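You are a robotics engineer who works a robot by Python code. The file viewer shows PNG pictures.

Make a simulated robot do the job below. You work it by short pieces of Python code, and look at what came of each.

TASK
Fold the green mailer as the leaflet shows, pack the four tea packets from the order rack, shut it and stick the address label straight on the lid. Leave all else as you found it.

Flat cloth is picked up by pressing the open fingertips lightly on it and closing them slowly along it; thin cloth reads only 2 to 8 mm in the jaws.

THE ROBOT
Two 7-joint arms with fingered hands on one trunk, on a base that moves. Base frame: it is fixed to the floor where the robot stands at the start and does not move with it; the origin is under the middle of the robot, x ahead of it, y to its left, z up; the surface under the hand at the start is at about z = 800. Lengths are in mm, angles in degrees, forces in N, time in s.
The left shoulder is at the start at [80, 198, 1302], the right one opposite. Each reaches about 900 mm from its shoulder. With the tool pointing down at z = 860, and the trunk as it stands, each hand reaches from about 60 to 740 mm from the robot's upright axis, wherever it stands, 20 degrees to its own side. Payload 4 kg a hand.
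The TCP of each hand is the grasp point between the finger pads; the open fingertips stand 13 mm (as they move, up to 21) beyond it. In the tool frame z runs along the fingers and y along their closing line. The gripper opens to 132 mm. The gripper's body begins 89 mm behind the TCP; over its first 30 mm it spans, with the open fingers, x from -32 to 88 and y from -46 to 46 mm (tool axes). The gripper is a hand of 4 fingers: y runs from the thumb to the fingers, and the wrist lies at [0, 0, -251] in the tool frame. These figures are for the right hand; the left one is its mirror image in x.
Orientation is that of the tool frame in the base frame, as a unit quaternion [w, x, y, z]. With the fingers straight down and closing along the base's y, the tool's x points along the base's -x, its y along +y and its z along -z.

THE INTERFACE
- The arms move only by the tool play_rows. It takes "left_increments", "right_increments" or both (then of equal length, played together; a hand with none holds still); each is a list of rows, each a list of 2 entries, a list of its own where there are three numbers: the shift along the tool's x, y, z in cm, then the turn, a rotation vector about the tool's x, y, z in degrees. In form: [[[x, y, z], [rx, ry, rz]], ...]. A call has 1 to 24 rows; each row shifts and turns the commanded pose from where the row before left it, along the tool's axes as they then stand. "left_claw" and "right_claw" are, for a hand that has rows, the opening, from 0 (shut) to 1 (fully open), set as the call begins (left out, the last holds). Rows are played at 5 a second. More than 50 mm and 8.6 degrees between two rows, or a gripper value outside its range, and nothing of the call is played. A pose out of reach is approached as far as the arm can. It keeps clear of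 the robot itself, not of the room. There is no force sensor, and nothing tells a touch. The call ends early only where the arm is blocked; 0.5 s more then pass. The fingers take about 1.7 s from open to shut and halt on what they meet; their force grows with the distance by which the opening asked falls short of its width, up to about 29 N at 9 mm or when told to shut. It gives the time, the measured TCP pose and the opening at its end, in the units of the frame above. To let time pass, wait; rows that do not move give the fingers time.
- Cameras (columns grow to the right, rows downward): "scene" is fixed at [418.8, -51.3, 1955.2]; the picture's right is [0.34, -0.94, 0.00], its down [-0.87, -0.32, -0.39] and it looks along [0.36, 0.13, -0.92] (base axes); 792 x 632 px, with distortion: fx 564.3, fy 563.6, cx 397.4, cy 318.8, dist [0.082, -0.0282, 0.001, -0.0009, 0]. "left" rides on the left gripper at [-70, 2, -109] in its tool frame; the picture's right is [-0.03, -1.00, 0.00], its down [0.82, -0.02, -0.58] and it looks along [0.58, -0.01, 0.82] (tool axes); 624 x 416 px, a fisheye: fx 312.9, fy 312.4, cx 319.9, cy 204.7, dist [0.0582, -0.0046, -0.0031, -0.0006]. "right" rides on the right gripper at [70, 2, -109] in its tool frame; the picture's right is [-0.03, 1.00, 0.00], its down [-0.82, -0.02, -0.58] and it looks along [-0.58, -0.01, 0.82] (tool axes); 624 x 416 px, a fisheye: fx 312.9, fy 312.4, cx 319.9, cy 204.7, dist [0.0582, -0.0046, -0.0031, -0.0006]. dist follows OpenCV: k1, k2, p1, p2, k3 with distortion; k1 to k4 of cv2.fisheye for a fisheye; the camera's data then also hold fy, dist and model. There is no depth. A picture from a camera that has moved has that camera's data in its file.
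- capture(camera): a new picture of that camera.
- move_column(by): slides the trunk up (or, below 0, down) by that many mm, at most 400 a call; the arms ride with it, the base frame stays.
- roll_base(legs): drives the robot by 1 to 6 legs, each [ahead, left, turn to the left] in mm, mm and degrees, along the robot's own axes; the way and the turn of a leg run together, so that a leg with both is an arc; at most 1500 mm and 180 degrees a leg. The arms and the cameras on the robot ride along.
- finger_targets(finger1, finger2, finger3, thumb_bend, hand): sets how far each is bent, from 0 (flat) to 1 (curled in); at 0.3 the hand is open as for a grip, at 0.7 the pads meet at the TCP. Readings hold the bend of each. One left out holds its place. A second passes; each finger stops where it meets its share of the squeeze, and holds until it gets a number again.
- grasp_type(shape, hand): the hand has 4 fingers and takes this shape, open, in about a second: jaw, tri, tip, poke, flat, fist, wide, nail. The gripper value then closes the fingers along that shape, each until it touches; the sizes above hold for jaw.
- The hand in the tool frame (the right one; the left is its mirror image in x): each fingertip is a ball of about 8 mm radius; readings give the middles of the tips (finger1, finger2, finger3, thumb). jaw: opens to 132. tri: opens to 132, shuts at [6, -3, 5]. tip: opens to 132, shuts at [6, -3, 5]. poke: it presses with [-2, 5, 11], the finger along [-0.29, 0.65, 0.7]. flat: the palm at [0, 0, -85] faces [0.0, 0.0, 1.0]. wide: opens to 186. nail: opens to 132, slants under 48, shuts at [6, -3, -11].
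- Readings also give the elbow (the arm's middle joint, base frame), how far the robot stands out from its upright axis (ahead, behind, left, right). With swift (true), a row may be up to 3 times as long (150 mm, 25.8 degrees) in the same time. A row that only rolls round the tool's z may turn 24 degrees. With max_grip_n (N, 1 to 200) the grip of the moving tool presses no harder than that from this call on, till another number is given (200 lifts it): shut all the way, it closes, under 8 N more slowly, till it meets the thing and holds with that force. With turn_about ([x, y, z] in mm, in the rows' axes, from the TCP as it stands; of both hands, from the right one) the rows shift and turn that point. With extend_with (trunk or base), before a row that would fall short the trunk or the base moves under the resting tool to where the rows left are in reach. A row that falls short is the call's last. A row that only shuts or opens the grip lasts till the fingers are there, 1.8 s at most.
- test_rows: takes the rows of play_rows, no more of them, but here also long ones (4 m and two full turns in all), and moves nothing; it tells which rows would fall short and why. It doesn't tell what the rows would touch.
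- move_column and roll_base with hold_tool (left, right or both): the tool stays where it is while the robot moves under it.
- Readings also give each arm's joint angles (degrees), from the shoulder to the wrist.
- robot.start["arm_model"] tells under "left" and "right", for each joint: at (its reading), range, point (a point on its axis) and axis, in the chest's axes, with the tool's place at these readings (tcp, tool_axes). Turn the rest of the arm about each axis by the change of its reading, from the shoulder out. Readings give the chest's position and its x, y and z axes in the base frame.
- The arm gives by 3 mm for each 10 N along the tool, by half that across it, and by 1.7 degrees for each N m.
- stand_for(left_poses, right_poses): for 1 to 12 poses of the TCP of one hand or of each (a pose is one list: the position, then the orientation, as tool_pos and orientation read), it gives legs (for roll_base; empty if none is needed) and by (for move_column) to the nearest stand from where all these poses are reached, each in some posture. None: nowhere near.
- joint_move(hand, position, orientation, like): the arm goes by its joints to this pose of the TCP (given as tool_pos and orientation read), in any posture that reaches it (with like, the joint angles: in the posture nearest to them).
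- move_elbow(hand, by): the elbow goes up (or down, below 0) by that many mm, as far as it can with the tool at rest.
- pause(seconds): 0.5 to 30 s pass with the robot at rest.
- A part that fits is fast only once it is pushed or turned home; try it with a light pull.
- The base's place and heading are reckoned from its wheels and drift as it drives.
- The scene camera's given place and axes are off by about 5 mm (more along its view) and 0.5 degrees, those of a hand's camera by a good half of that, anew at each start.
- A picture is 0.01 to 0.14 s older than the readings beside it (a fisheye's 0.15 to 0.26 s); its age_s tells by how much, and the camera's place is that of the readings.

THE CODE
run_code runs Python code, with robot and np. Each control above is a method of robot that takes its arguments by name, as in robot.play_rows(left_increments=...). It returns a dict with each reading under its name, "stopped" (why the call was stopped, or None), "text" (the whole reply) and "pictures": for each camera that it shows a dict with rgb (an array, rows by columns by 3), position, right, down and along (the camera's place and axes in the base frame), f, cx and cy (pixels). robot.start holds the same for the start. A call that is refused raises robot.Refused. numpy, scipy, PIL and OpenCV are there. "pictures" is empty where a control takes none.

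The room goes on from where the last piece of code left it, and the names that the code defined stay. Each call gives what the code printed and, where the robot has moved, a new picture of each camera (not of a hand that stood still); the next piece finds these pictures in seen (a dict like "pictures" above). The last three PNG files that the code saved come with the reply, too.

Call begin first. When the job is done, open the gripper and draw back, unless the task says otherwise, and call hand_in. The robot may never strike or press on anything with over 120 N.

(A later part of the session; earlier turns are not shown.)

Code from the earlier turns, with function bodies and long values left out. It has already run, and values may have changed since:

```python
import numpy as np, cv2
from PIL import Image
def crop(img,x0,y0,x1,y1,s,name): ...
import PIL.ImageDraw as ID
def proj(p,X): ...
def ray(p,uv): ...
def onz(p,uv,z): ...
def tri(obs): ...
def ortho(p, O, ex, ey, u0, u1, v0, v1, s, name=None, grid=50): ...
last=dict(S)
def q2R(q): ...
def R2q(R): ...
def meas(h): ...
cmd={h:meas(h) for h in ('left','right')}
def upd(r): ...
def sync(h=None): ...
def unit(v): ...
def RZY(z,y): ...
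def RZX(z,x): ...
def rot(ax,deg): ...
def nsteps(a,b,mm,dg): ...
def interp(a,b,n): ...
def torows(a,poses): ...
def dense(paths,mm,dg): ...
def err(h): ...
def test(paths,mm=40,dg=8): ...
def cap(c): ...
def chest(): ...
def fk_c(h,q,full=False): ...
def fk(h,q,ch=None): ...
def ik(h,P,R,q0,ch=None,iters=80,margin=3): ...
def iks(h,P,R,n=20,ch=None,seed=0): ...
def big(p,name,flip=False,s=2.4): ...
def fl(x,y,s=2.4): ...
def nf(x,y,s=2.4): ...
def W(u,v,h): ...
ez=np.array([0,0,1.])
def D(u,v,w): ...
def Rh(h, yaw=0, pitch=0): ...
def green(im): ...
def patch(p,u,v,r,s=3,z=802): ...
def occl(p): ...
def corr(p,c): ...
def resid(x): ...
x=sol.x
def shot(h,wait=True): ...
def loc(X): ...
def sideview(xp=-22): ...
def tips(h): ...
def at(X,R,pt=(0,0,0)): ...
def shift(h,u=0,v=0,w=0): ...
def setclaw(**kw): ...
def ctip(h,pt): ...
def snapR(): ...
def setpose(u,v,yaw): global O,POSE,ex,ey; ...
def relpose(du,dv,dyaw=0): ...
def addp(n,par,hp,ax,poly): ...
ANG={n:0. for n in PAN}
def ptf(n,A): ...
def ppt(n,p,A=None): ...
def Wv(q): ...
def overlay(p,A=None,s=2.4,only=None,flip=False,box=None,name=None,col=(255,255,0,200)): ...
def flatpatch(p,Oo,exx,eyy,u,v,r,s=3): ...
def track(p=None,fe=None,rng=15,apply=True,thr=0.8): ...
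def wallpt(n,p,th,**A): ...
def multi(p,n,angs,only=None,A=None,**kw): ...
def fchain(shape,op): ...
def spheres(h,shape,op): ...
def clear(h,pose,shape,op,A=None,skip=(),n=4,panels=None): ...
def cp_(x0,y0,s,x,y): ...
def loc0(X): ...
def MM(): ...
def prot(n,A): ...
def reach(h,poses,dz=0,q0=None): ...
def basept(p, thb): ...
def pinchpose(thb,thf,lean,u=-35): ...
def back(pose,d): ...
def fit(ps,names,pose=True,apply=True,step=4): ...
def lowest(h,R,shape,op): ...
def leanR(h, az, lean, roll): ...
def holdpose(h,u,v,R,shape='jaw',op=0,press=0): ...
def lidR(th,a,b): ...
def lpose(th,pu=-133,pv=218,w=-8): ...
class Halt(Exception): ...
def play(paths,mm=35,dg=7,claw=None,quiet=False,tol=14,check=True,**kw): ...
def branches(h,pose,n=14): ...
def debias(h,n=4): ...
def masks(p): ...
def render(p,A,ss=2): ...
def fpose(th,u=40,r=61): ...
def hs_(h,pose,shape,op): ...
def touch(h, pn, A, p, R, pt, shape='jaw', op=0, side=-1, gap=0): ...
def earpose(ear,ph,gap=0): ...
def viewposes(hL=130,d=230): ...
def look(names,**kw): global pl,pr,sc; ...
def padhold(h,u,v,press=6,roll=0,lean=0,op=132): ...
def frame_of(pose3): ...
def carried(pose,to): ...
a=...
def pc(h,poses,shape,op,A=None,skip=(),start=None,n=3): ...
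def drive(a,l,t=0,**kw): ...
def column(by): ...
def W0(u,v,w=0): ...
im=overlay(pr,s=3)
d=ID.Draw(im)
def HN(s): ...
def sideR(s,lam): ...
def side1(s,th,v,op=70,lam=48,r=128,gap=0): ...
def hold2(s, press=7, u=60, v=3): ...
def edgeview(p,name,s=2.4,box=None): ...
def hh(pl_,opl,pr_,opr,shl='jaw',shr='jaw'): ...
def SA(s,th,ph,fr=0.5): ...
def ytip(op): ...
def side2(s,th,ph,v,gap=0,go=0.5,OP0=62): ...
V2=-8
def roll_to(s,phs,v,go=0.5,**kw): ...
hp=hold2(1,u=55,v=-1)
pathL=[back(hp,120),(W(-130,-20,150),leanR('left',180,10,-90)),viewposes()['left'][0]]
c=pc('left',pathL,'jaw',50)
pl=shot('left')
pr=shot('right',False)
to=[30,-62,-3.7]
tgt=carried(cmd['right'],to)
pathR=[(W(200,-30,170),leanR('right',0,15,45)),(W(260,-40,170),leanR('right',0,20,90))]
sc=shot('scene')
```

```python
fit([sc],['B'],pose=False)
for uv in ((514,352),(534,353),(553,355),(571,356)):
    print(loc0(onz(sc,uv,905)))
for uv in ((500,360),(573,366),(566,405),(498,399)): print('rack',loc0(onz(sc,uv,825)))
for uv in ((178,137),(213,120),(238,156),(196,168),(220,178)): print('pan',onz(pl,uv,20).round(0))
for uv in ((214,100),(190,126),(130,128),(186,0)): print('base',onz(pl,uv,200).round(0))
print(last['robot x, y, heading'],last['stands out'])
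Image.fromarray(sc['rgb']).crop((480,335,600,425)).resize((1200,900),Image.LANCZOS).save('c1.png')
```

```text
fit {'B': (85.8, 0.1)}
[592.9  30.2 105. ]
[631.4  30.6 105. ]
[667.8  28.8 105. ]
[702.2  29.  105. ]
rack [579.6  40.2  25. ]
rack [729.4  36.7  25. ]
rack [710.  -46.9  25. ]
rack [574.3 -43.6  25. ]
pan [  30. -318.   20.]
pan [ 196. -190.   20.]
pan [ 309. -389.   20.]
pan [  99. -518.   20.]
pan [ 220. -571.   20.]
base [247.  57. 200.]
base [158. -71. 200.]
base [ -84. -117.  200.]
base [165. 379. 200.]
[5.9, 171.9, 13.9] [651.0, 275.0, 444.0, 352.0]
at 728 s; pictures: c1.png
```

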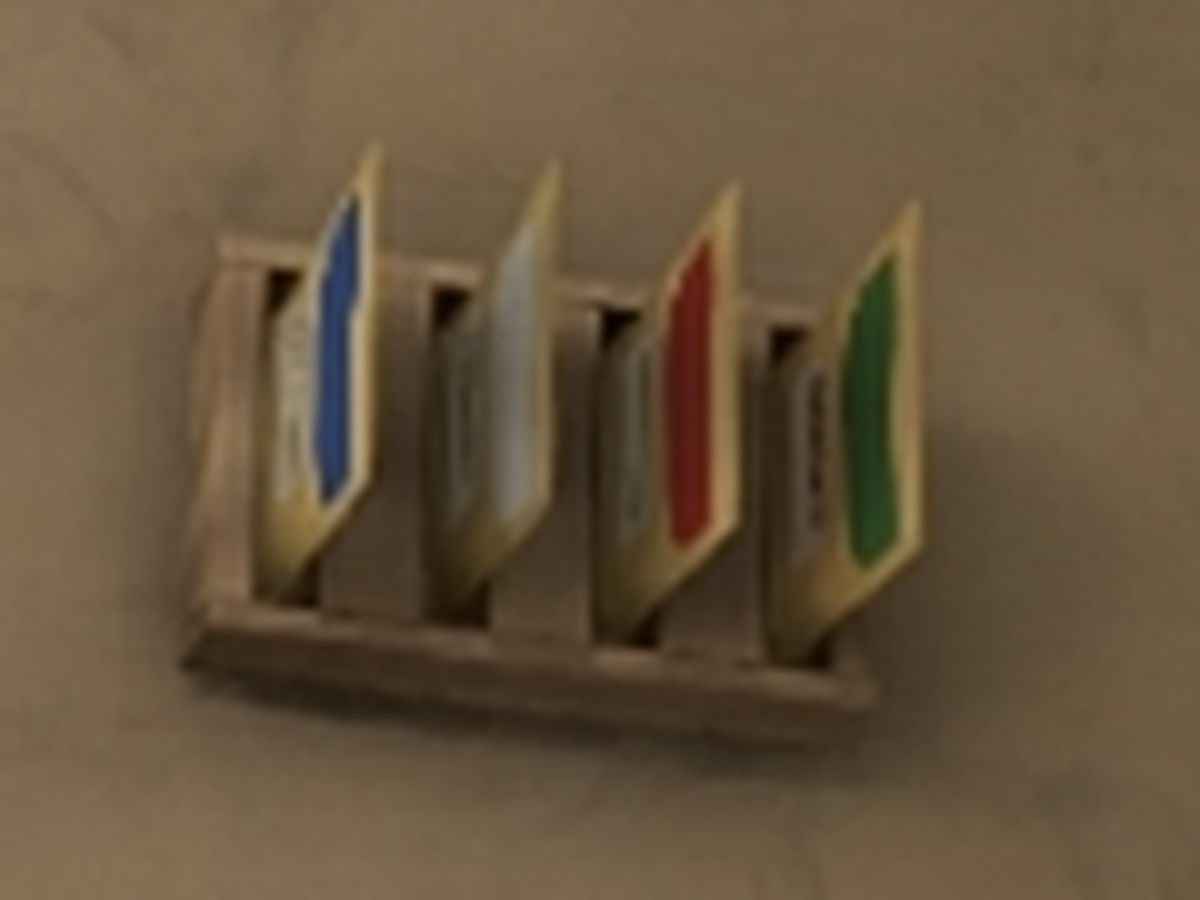

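```python
play({'left':[(W(-280,-30,150),leanR('left',180,20,-90))],'right':[(W(260,-130,210),leanR('right',0,10,45))]})
print(last['right_joint angles'],last['left_joint angles'])
r=upd(robot.roll_base(legs=[[190,-50,0]],hold_tool='left')); print(last['robot x, y, heading'],last['chest position'],err('left')); sync()
print(loc0(meas('right')[0]),last['left_joint angles'])
pl=shot('left')
im=Image.fromarray(pl['rgb']).resize((1872,1248),Image.LANCZOS); d=ID.Draw(im)
x,y,hd=last['robot x, y, heading']; a=np.radians(hd); f_=np.array([np.cos(a),np.sin(a),0]); l_=np.array([-np.sin(a),np.cos(a),0])
for half,col in ((250,(255,255,0)),(300,(0,255,255)),(350,(255,0,255))):
    L=np.array([np.array([x,y,0])+f_*t-l_*half for t in np.linspace(-300,300,20)]); d.line([tuple(q) for q in (proj(pl,L)+.5)*3-.5],fill=col)
im.crop((0,0,1100,800)).save('c1.png')
```

```text
Traceback (most recent call last):
  File "code123", line 1, in <module>
    play({'left':[(W(-280,-30,150),leanR('left',180,20,-90))],'right':[(W(260,-130,210),leanR('right',0,10,45))]})
    ~~~~^^^^^^^^^^^^^^^^^^^^^^^^^^^^^^^^^^^^^^^^^^^^^^^^^^^^^^^^^^^^^^^^^^^^^^^^^^^^^^^^^^^^^^^^^^^^^^^^^^^^^^^^^^
  File "code55", line 9, in play
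    if 'short' in t: raise Halt('NOT PLAYED: '+t[:700])
                     ^^^^^^^^^^^^^^^^^^^^^^^^^^^^^^^^^^
Halt: NOT PLAYED: right hand would fall short: row 7 (row 7: joint 3, 6 at its end (1 is at the shoulder); short by 16.0 mm and 7.0 degrees; the last pose is in reach with the trunk moved by 50.0 mm; with extend_with the robot looks for a place from which the rows are in reach)
left fingertips at the last pose, as now bent (base frame): [[436.0, 642.0, 939.0], [444.0, 609.0, 951.0], [588.0, 641.0, 951.0], [580.0, 675.0, 938.0]]
right fingertips at the last pose, as now bent (base frame): [[502.0, 96.0, 1005.0], [521.0, 126.0, 1010.0], [569.0, 97.0, 1004.0], [550.0, 66.0, 999.0]]
at 728 s; pictures: scene
```

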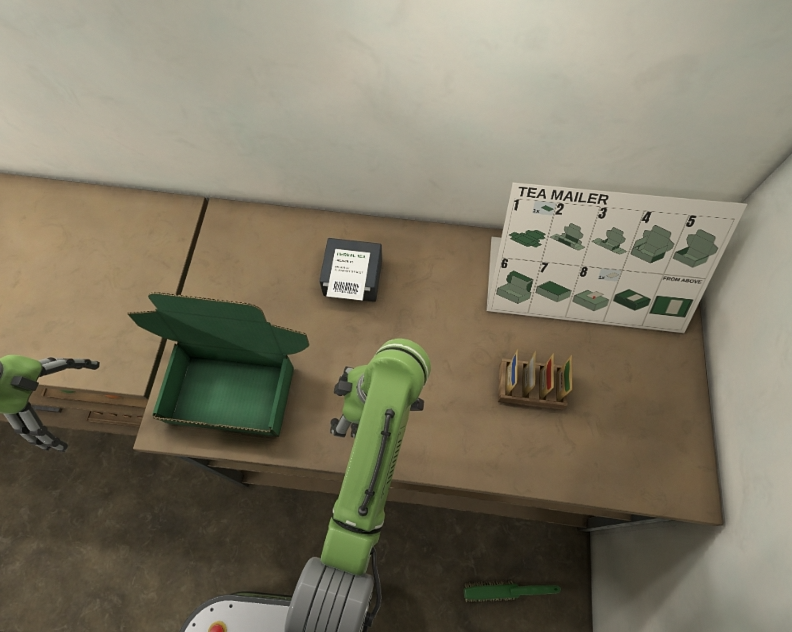

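```python
play({'left':[(W(-280,-20,120),leanR('left',180,20,-90))],'right':[(W(260,-80,150),leanR('right',0,10,45))]})
print(last['right_joint angles'],last['left_joint angles'])
r=upd(robot.roll_base(legs=[[190,-50,0]],hold_tool='left')); print(last['robot x, y, heading'],last['chest position'],err('left')); sync()
print(loc0(meas('right')[0]),last['left_joint angles'])
pl=shot('left')
im=Image.fromarray(pl['rgb']).resize((1872,1248),Image.LANCZOS); d=ID.Draw(im)
x,y,hd=last['robot x, y, heading']; a=np.radians(hd); f_=np.array([np.cos(a),np.sin(a),0]); l_=np.array([-np.sin(a),np.cos(a),0])
for half,col in ((250,(255,255,0)),(300,(0,255,255)),(350,(255,0,255))):
    L=np.array([np.array([x,y,0])+f_*t-l_*half for t in np.linspace(-300,300,20)]); d.line([tuple(q) for q in (proj(pl,L)+.5)*3-.5],fill=col)
im.crop((0,0,1100,800)).save('c1.png')
```

```text
left at [-281.4  -19.7  118.7] err [-1.5  0.2 -1.3] [-0.2  0.2 -0.5] open 130.9
right at [259.  -78.8 151.2] err [-1.   1.1  1.2] [-0.4  0.1  0.1] open 39.6
[6.3, -5.5, 87.7, 28.6, 67.5, -144.1, -79.4] [23.0, 32.6, 48.1, 18.1, 69.2, -134.6, -150.4]
[204.2, 168.4, 14.4] [223.4, 173.5, 1284.2] (array([ 5.6, -0.7, -0.2]), array([ 0. , -0.1, -0.3]))
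[345.2  32.9 149.3] [39.1, -15.7, 94.2, 25.0, 82.8, -154.5, -149.2]
at 734 s; pictures: scene, right, left, c1.png
```

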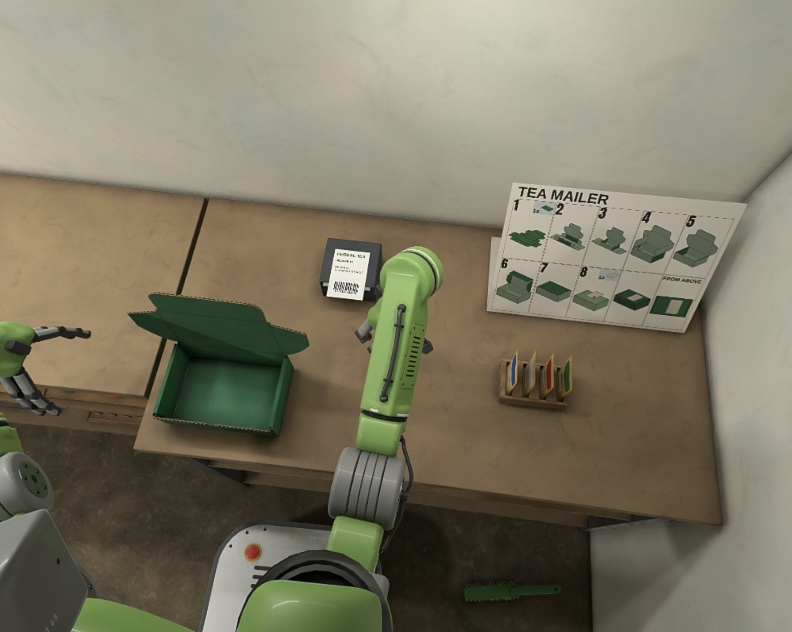

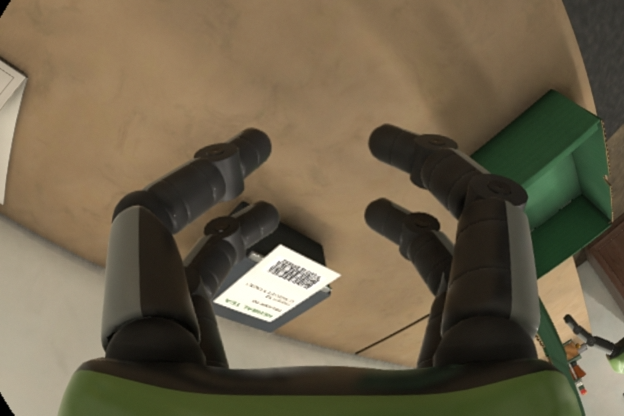

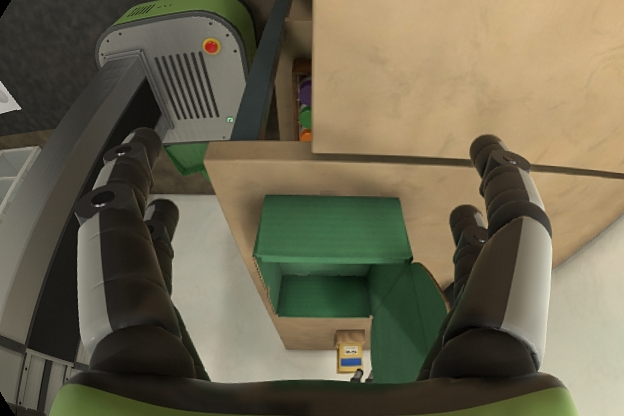

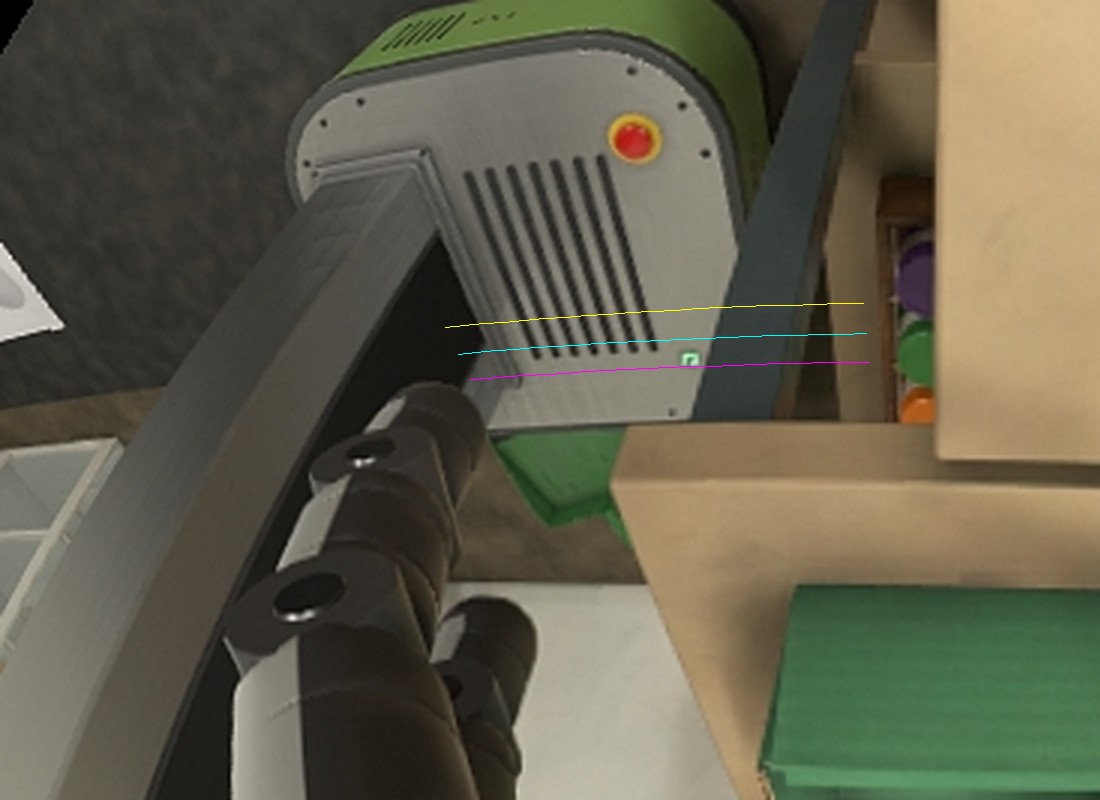

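```python
print(onz(pl,(186,175),20).round(0))
debias('right')
RK=Rh('right',2.3)
path=[(W0(480,-20,165),leanR('right',0,0,10)),(W0(600,-20,165),RK)]
print(test({'right':path+[(W0(710,-5,165),RK),(W0(710,-5,95),RK)]}))
play({'right':path},claw={'right':1})
print(last['right_joint angles'],last['chest position'])
pa=shot('right'); Image.fromarray(pa['rgb']).resize((1872,1248),Image.LANCZOS).save('c1.png')
```

```text
[ 121. -542.   20.]
debias right [-0.7  0.5  1.4] [0.6 0.4 0.5]
every row is in reach
right fingertips at the last pose, as now bent (base frame): [[829.0, -235.0, 889.0], [864.0, -225.0, 889.0], [879.0, -279.0, 890.0], [844.0, -289.0, 890.0]]
right at [566.5  80.3 164.6] err [ 0.4  1.6 -0.4] [ 0.2  0.1 -0.1] open 131.8
[32.9, 7.5, 81.1, 22.2, 56.6, -142.8, -67.5] [221.9, 171.4, 1283.2]
at 740 s; pictures: scene, right, c1.png
```

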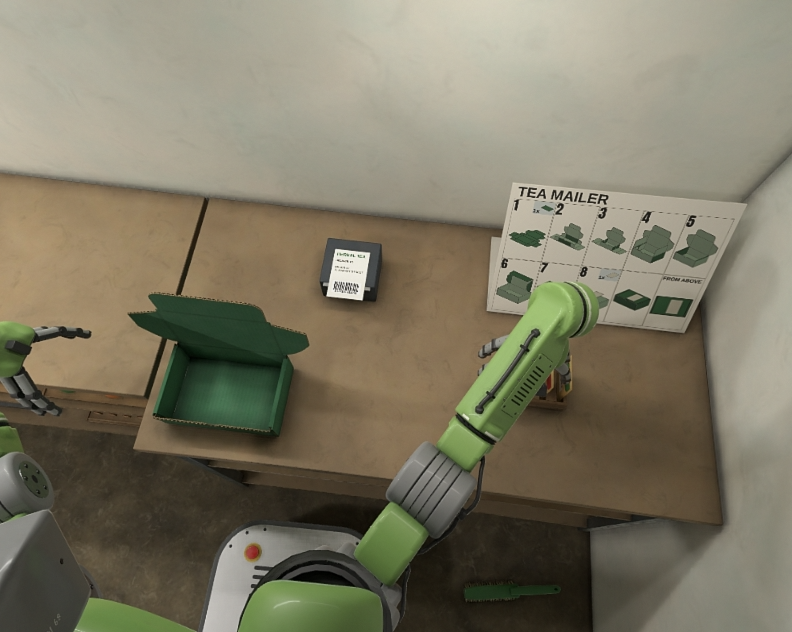

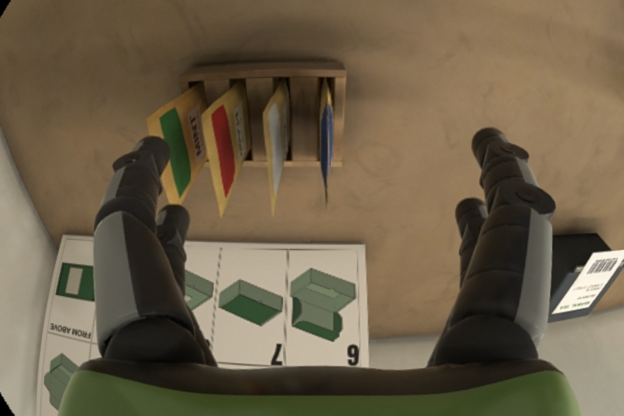

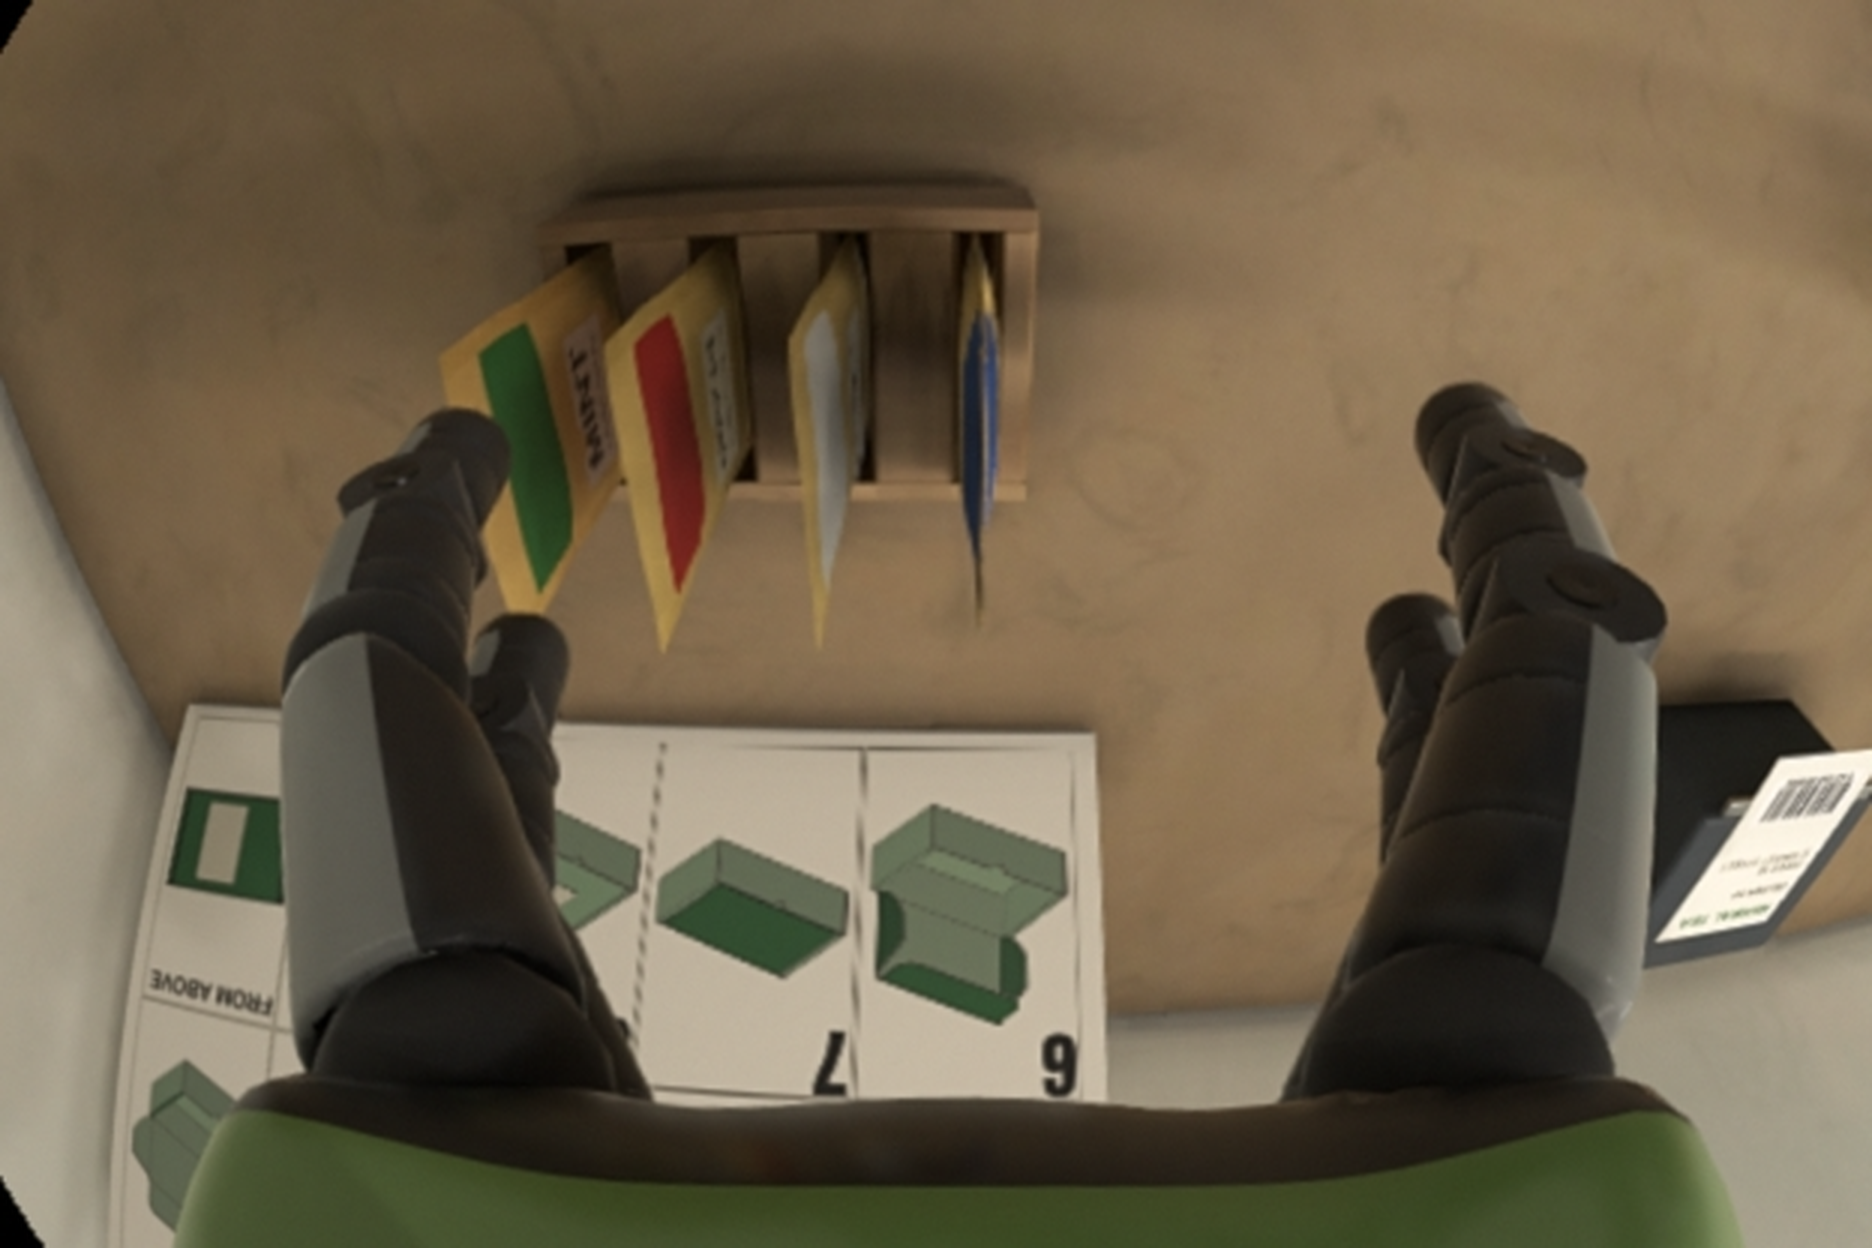

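```python
play({'right':[(W0(680,-20,165),RK)]})
pb=shot('right'); Image.fromarray(pb['rgb']).resize((1872,1248),Image.LANCZOS).save('c1.png')
print(last['right_joint angles'])
```

```text
right at [646.   85.2 164.2] err [ 0.1  1.4 -0.8] [ 0.3  0.2 -0.1] open 131.8
[39.9, 24.0, 64.4, 20.0, 53.1, -138.1, -78.1]
at 742 s; pictures: scene, right, c1.png
```

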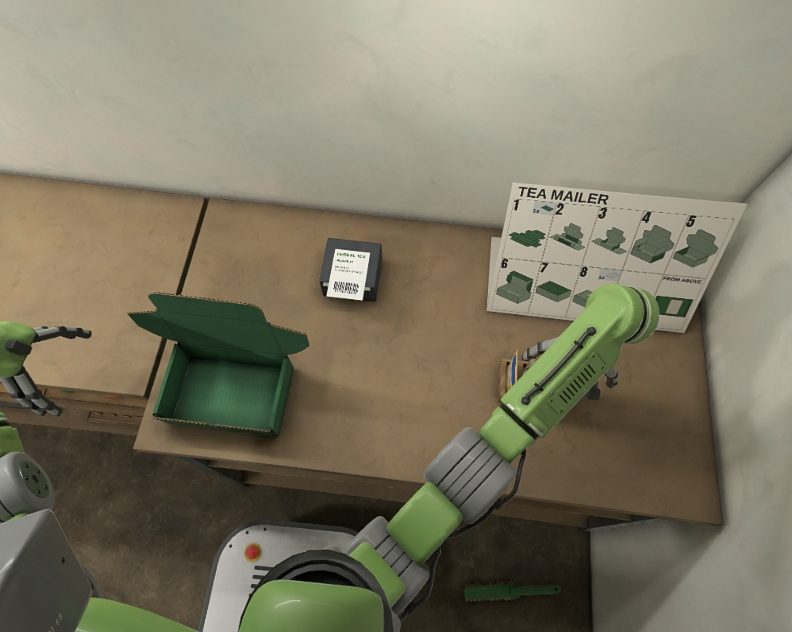

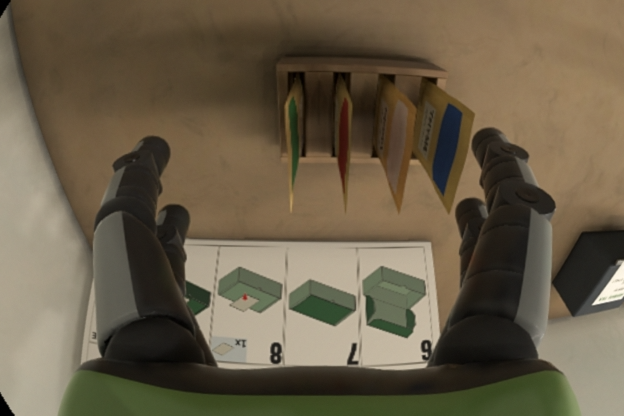

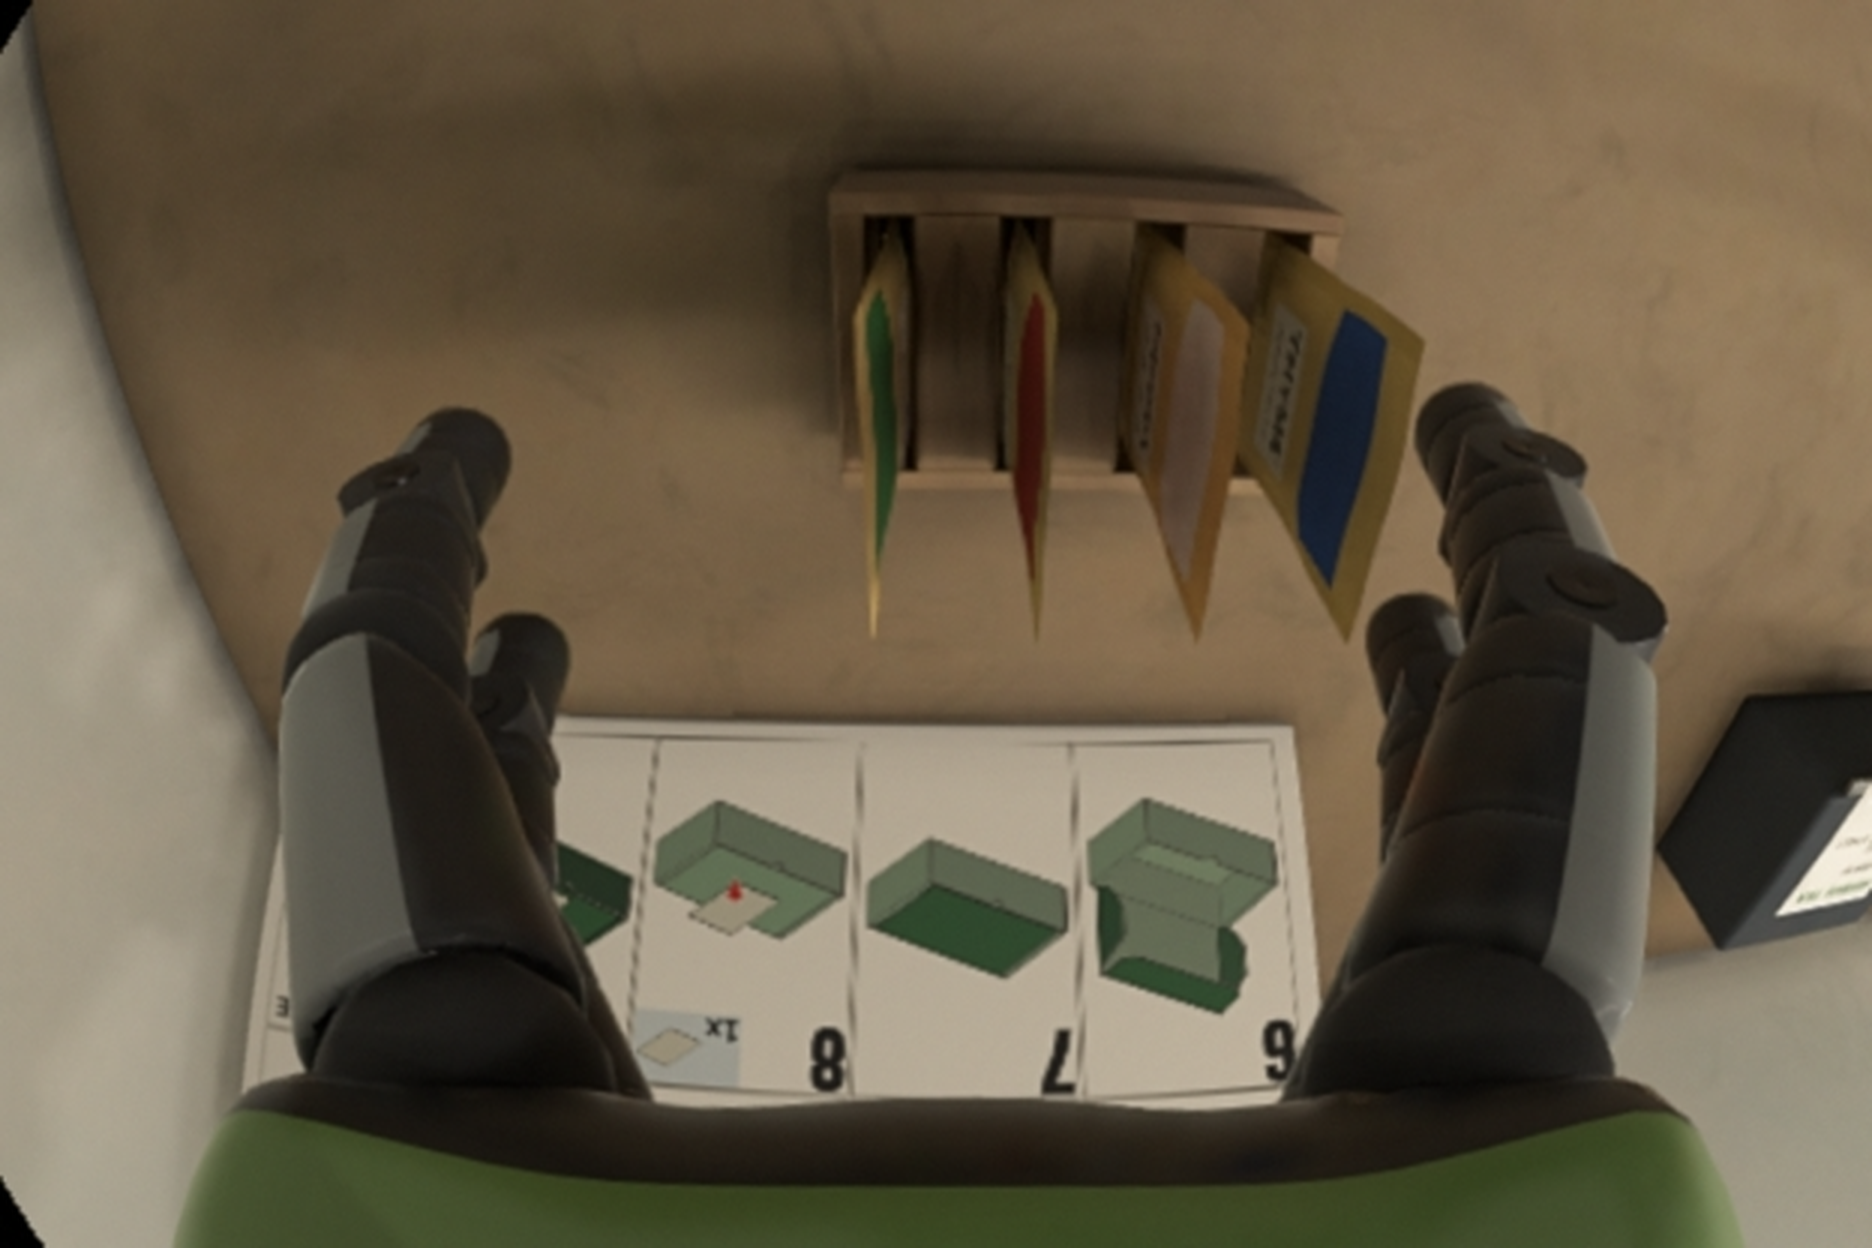

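```python
def px(x,y,s=3): return ((x+.5)/s-.5,(y+.5)/s-.5)
pts={'blue far':((978,634),(1348,646)),'grey far':((819,652),(1198,646)),'red far':((665,656),(1037,646)),
'blue near':((985,322),(1425,342)),'grey near':((789,336),(1250,322)),'red near':((605,347),(1057,312)),'green near':((439,358),(853,320)),
'rack nl':((1037,208),(1343,213)),'rack nr':((540,228),(829,194)),'rack nlb':((1024,186),(1268,178))}
T={}
for k,(a_,b_) in pts.items():
    X=tri([(pa,px(*a_)),(pb,px(*b_))]); X=X[0] if isinstance(X,tuple) else X; T[k]=X; print(k,loc0(X))
print('green far',loc0(onz(pb,px(875,642),T['red far'][2])))
for uv in ((559,716),(1294,725)): print('leaflet',loc0(onz(pb,px(*uv),803)))
```

```text
blue far [600.2  27.9 119.2]
grey far [633.6  28.6 118.6]
red far [667.6  27.6 118.3]
blue near [595.8 -39.  119.2]
grey near [629.5 -40.5 118.9]
red near [663.2 -42.4 118.8]
green near [697.8 -43.6 118. ]
rack nl [580.6 -44.5  35.9]
rack nr [712.1 -51.4  30.3]
rack nlb [579.8 -40.9 -32.2]
green far [701.   24.3 118.3]
leaflet [851.5 139.1   3. ]
leaflet [556.8 159.9   3. ]
at 742 s; pictures: none, as the robot has not moved
```

```python
SAC=[(598,-6),(631.5,-6),(665.4,-7.4),(699.4,-9.4)]
RK=Rh('right',0.4)
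def pickpose(i,lam=12,du=-5,h=105):
    return at(W0(SAC[i][0]+du,SAC[i][1],h),leanR('right',180,lam,0.4),(0,0,5))
g=pickpose(0)
play({'right':[(g[0]+ez*45,g[1])]},claw={'right':24/132})
upd(robot.pause(seconds=0.6))
play({'right':[(g[0]+ez*25,g[1])]},mm=10)
def sacview(name,i=None):
    p=shot('right'); s=3
    im=Image.fromarray(p['rgb']).resize((1872,1248),Image.LANCZOS); d=ID.Draw(im)
    for u,v in SAC:
        L=np.array([W0(u+0.06*t,v+t,118.7) for t in np.linspace(-34,34,10)]); d.line([tuple(q) for q in (proj(p,L)+.5)*s-.5],fill=(255,0,255))
    im.crop((350,50,1550,950)).save(name); return p
sacview('c1.png'); print(last['right_joint angles'],[loc0(meas('right')[0]+meas('right')[1]@np.array(t)) for t in last['right_fingertips']])
```

```text
right at [555.8  91.2 154.8] err [-1.4 -1.  -0.1] [-0.1 -0.3 -0.1] open 88.8
right at [555.7  92.5 134.4] err [-1.5  0.3 -0.5] [ 0.3 -0.  -0.1] open 23.9
[25.7, 0.3, 76.2, 34.6, 38.4, -133.2, -68.9] [array([570.4, -21.4, 125.4]), array([572.7,  13.5, 125.9]), array([612. ,  11.1, 132.8]), array([609.7, -24.2, 133.2])]
at 745 s; pictures: scene, right, c1.png
```

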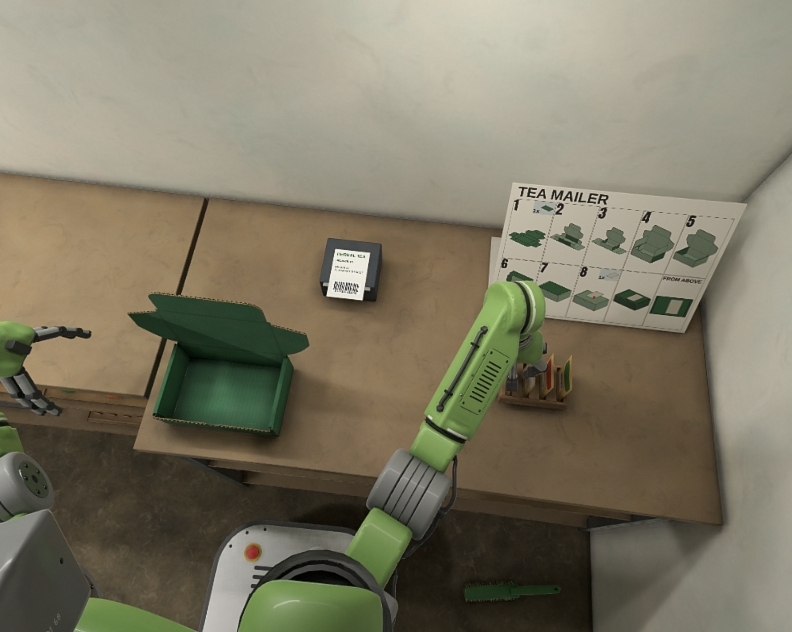

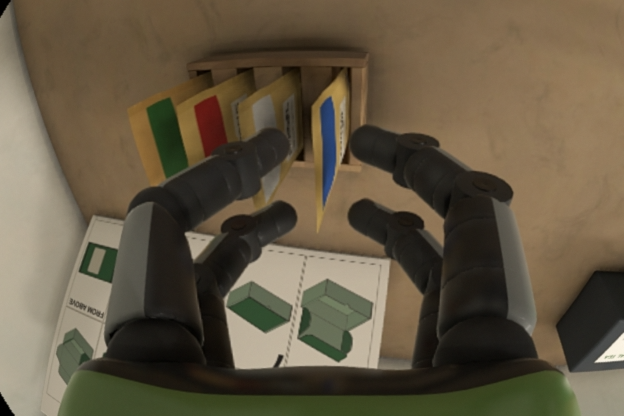

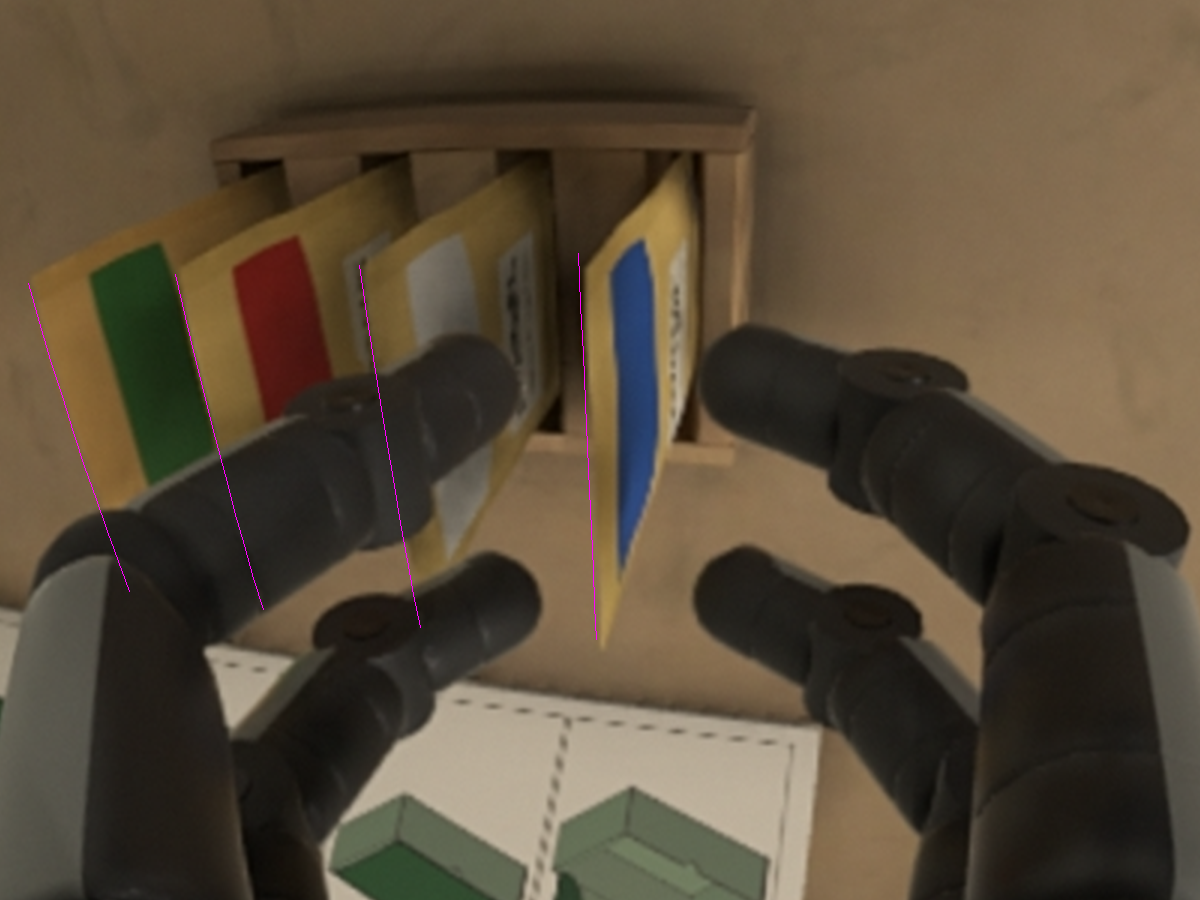

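```python
play({'right':[g]},mm=6)
sacview('c1.png')
play({'right':[cmd['right']]},claw={'right':0},max_grip_n=10,check=False,quiet=True); upd(robot.pause(seconds=0.8))
print(last['right_opening'],last['right_fingertips'],last['right_bend'])
up=[pickpose(0,12,-5,117),pickpose(0,6,-4,135),pickpose(0,0,-3,165)]
play({'right':up},mm=8,dg=3)
sacview('c2.png'); print(last['right_opening'])
```

```text
right at [557.2  94.6 109.3] err [ 0.   2.4 -0.6] [ 0.4 -0.1 -0.1] open 23.9
0.1 [[18.3, 6.6, 3.6], [-17.9, 6.3, 4.3], [-18.5, -5.8, 4.2], [18.0, -6.7, 4.1]] [0.71, 0.71, 0.71, 0.71]
right at [561.4  93.9 170.2] err [1.2 1.6 0.2] [0.1 0.1 0.2] open 0.1
0.1
at 752 s; pictures: scene, right, c1.png, c2.png
```

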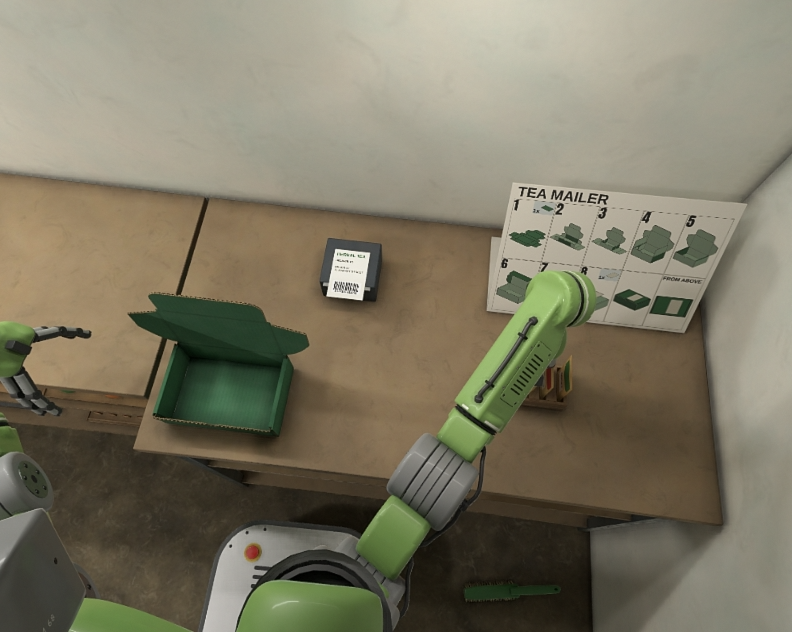

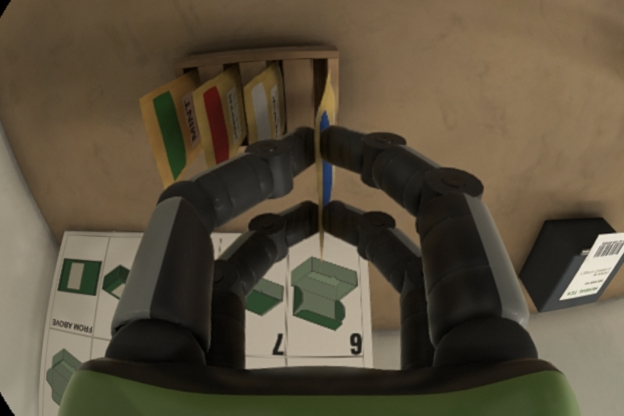

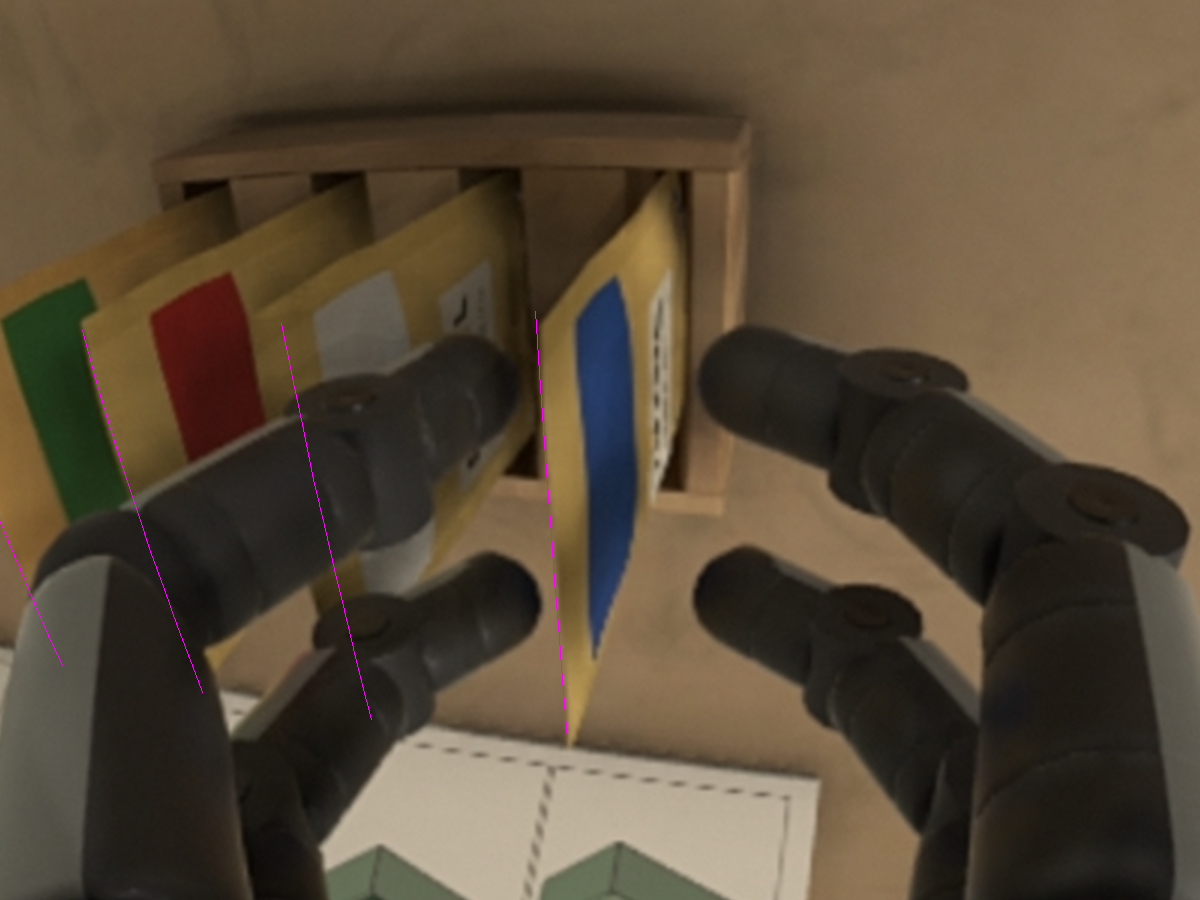

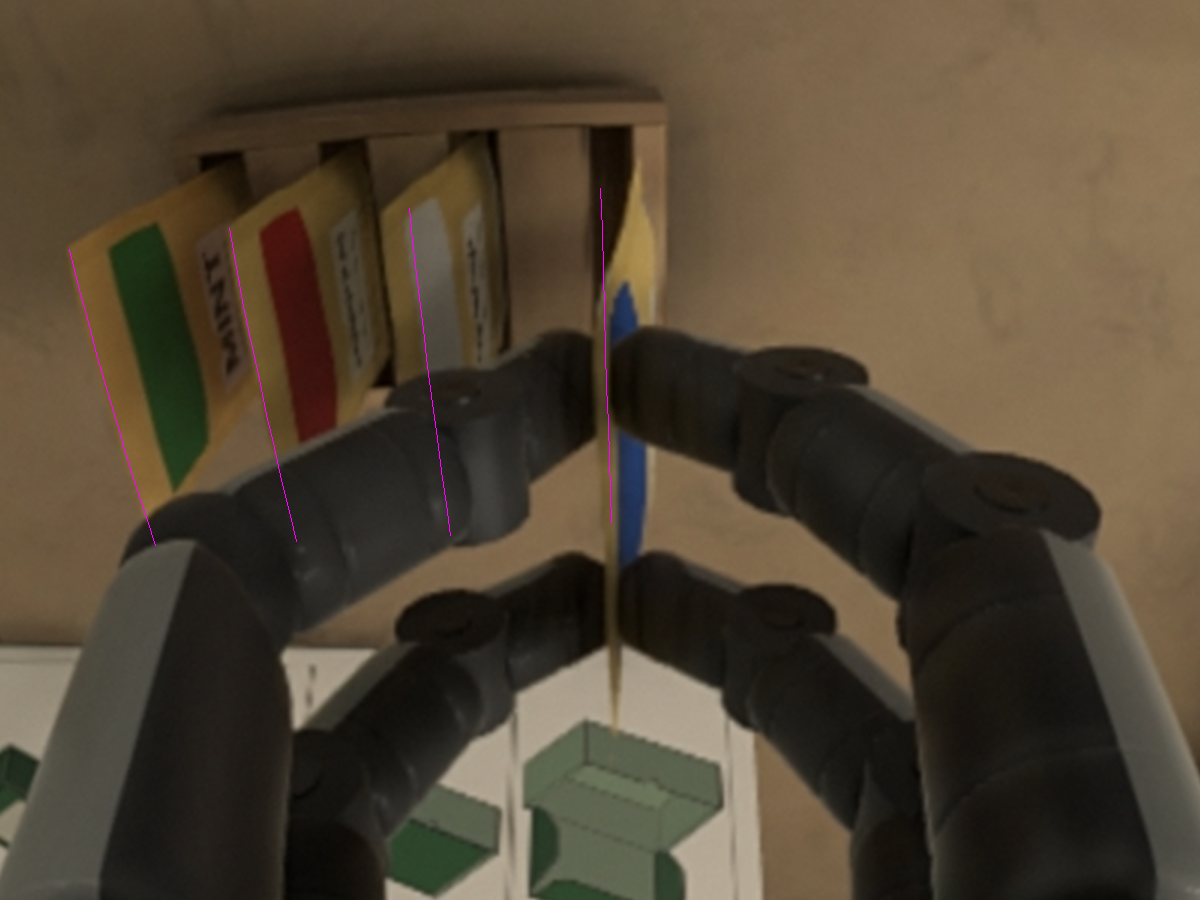

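```python
p=shot('right'); P,R=p['tcp']
def toolhit(p,uv,axis,val):
    P,R=p['tcp']; o=R.T@(p['position']-P); d=R.T@ray(p,uv); t=(val-o[axis])/d[axis]; return o+t*d
print(toolhit(p,px(986,210),0,34.5), toolhit(p,px(950,350),2,-9),toolhit(p,px(966,785),2,-9))
SL_=103
def placepose(ub,hb,lam=50,v=6):
    return at(W(ub,v,hb),leanR('right',0,lam,0),(0,0,SL_))
pp_=placepose(-72,8)
for op in (0,40,70): print(op,clear('right',pp_,'jaw',op))
pathP=[(W0(480,-30,170),leanR('right',0,15,0)),placepose(170,100,40,-10),placepose(-50,100,48,0),placepose(-72,45)]
print(test({'right':pathP+[pp_]}), pc('right',pathP+[pp_],'jaw',0))
```

```text
[34.5         4.92135744 80.48513765] [35.23108177 -0.96661873 -9.        ] [-33.28328414  -1.03838234  -9.        ]
0 [(21.1, 'f3a-IR'), (21.1, 'tha-IR'), (21.2, 'f3a-SR'), (21.2, 'tha-SR')]
40 [(13.8, 'f3a-IR'), (13.8, 'tha-IR'), (14.3, 'f3a-SR'), (14.3, 'tha-SR')]
70 [(10.9, 'f3a-IR'), (10.9, 'tha-IR'), (11.4, 'f3a-SR'), (11.4, 'tha-SR')]
right hand would fall short: row 2 (row 2: joint 3, 6 at its end (1 is at the shoulder); short by 134.0 mm and 15.0 degrees; another posture of the arm reaches the last pose; with extend_with the robot looks for a place from which the rows are in reach)
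right fingertips at the last pose, as now bent (base frame): [[592.0, 375.0, 877.0], [628.0, 383.0, 877.0], [629.0, 376.0, 868.0], [594.0, 368.0, 867.0]] ([(21.1, 'f3a-IR', 56), (21.1, 'tha-IR', 56), (21.2, 'f3a-SR', 56)], 57)
at 753 s; pictures: scene
```

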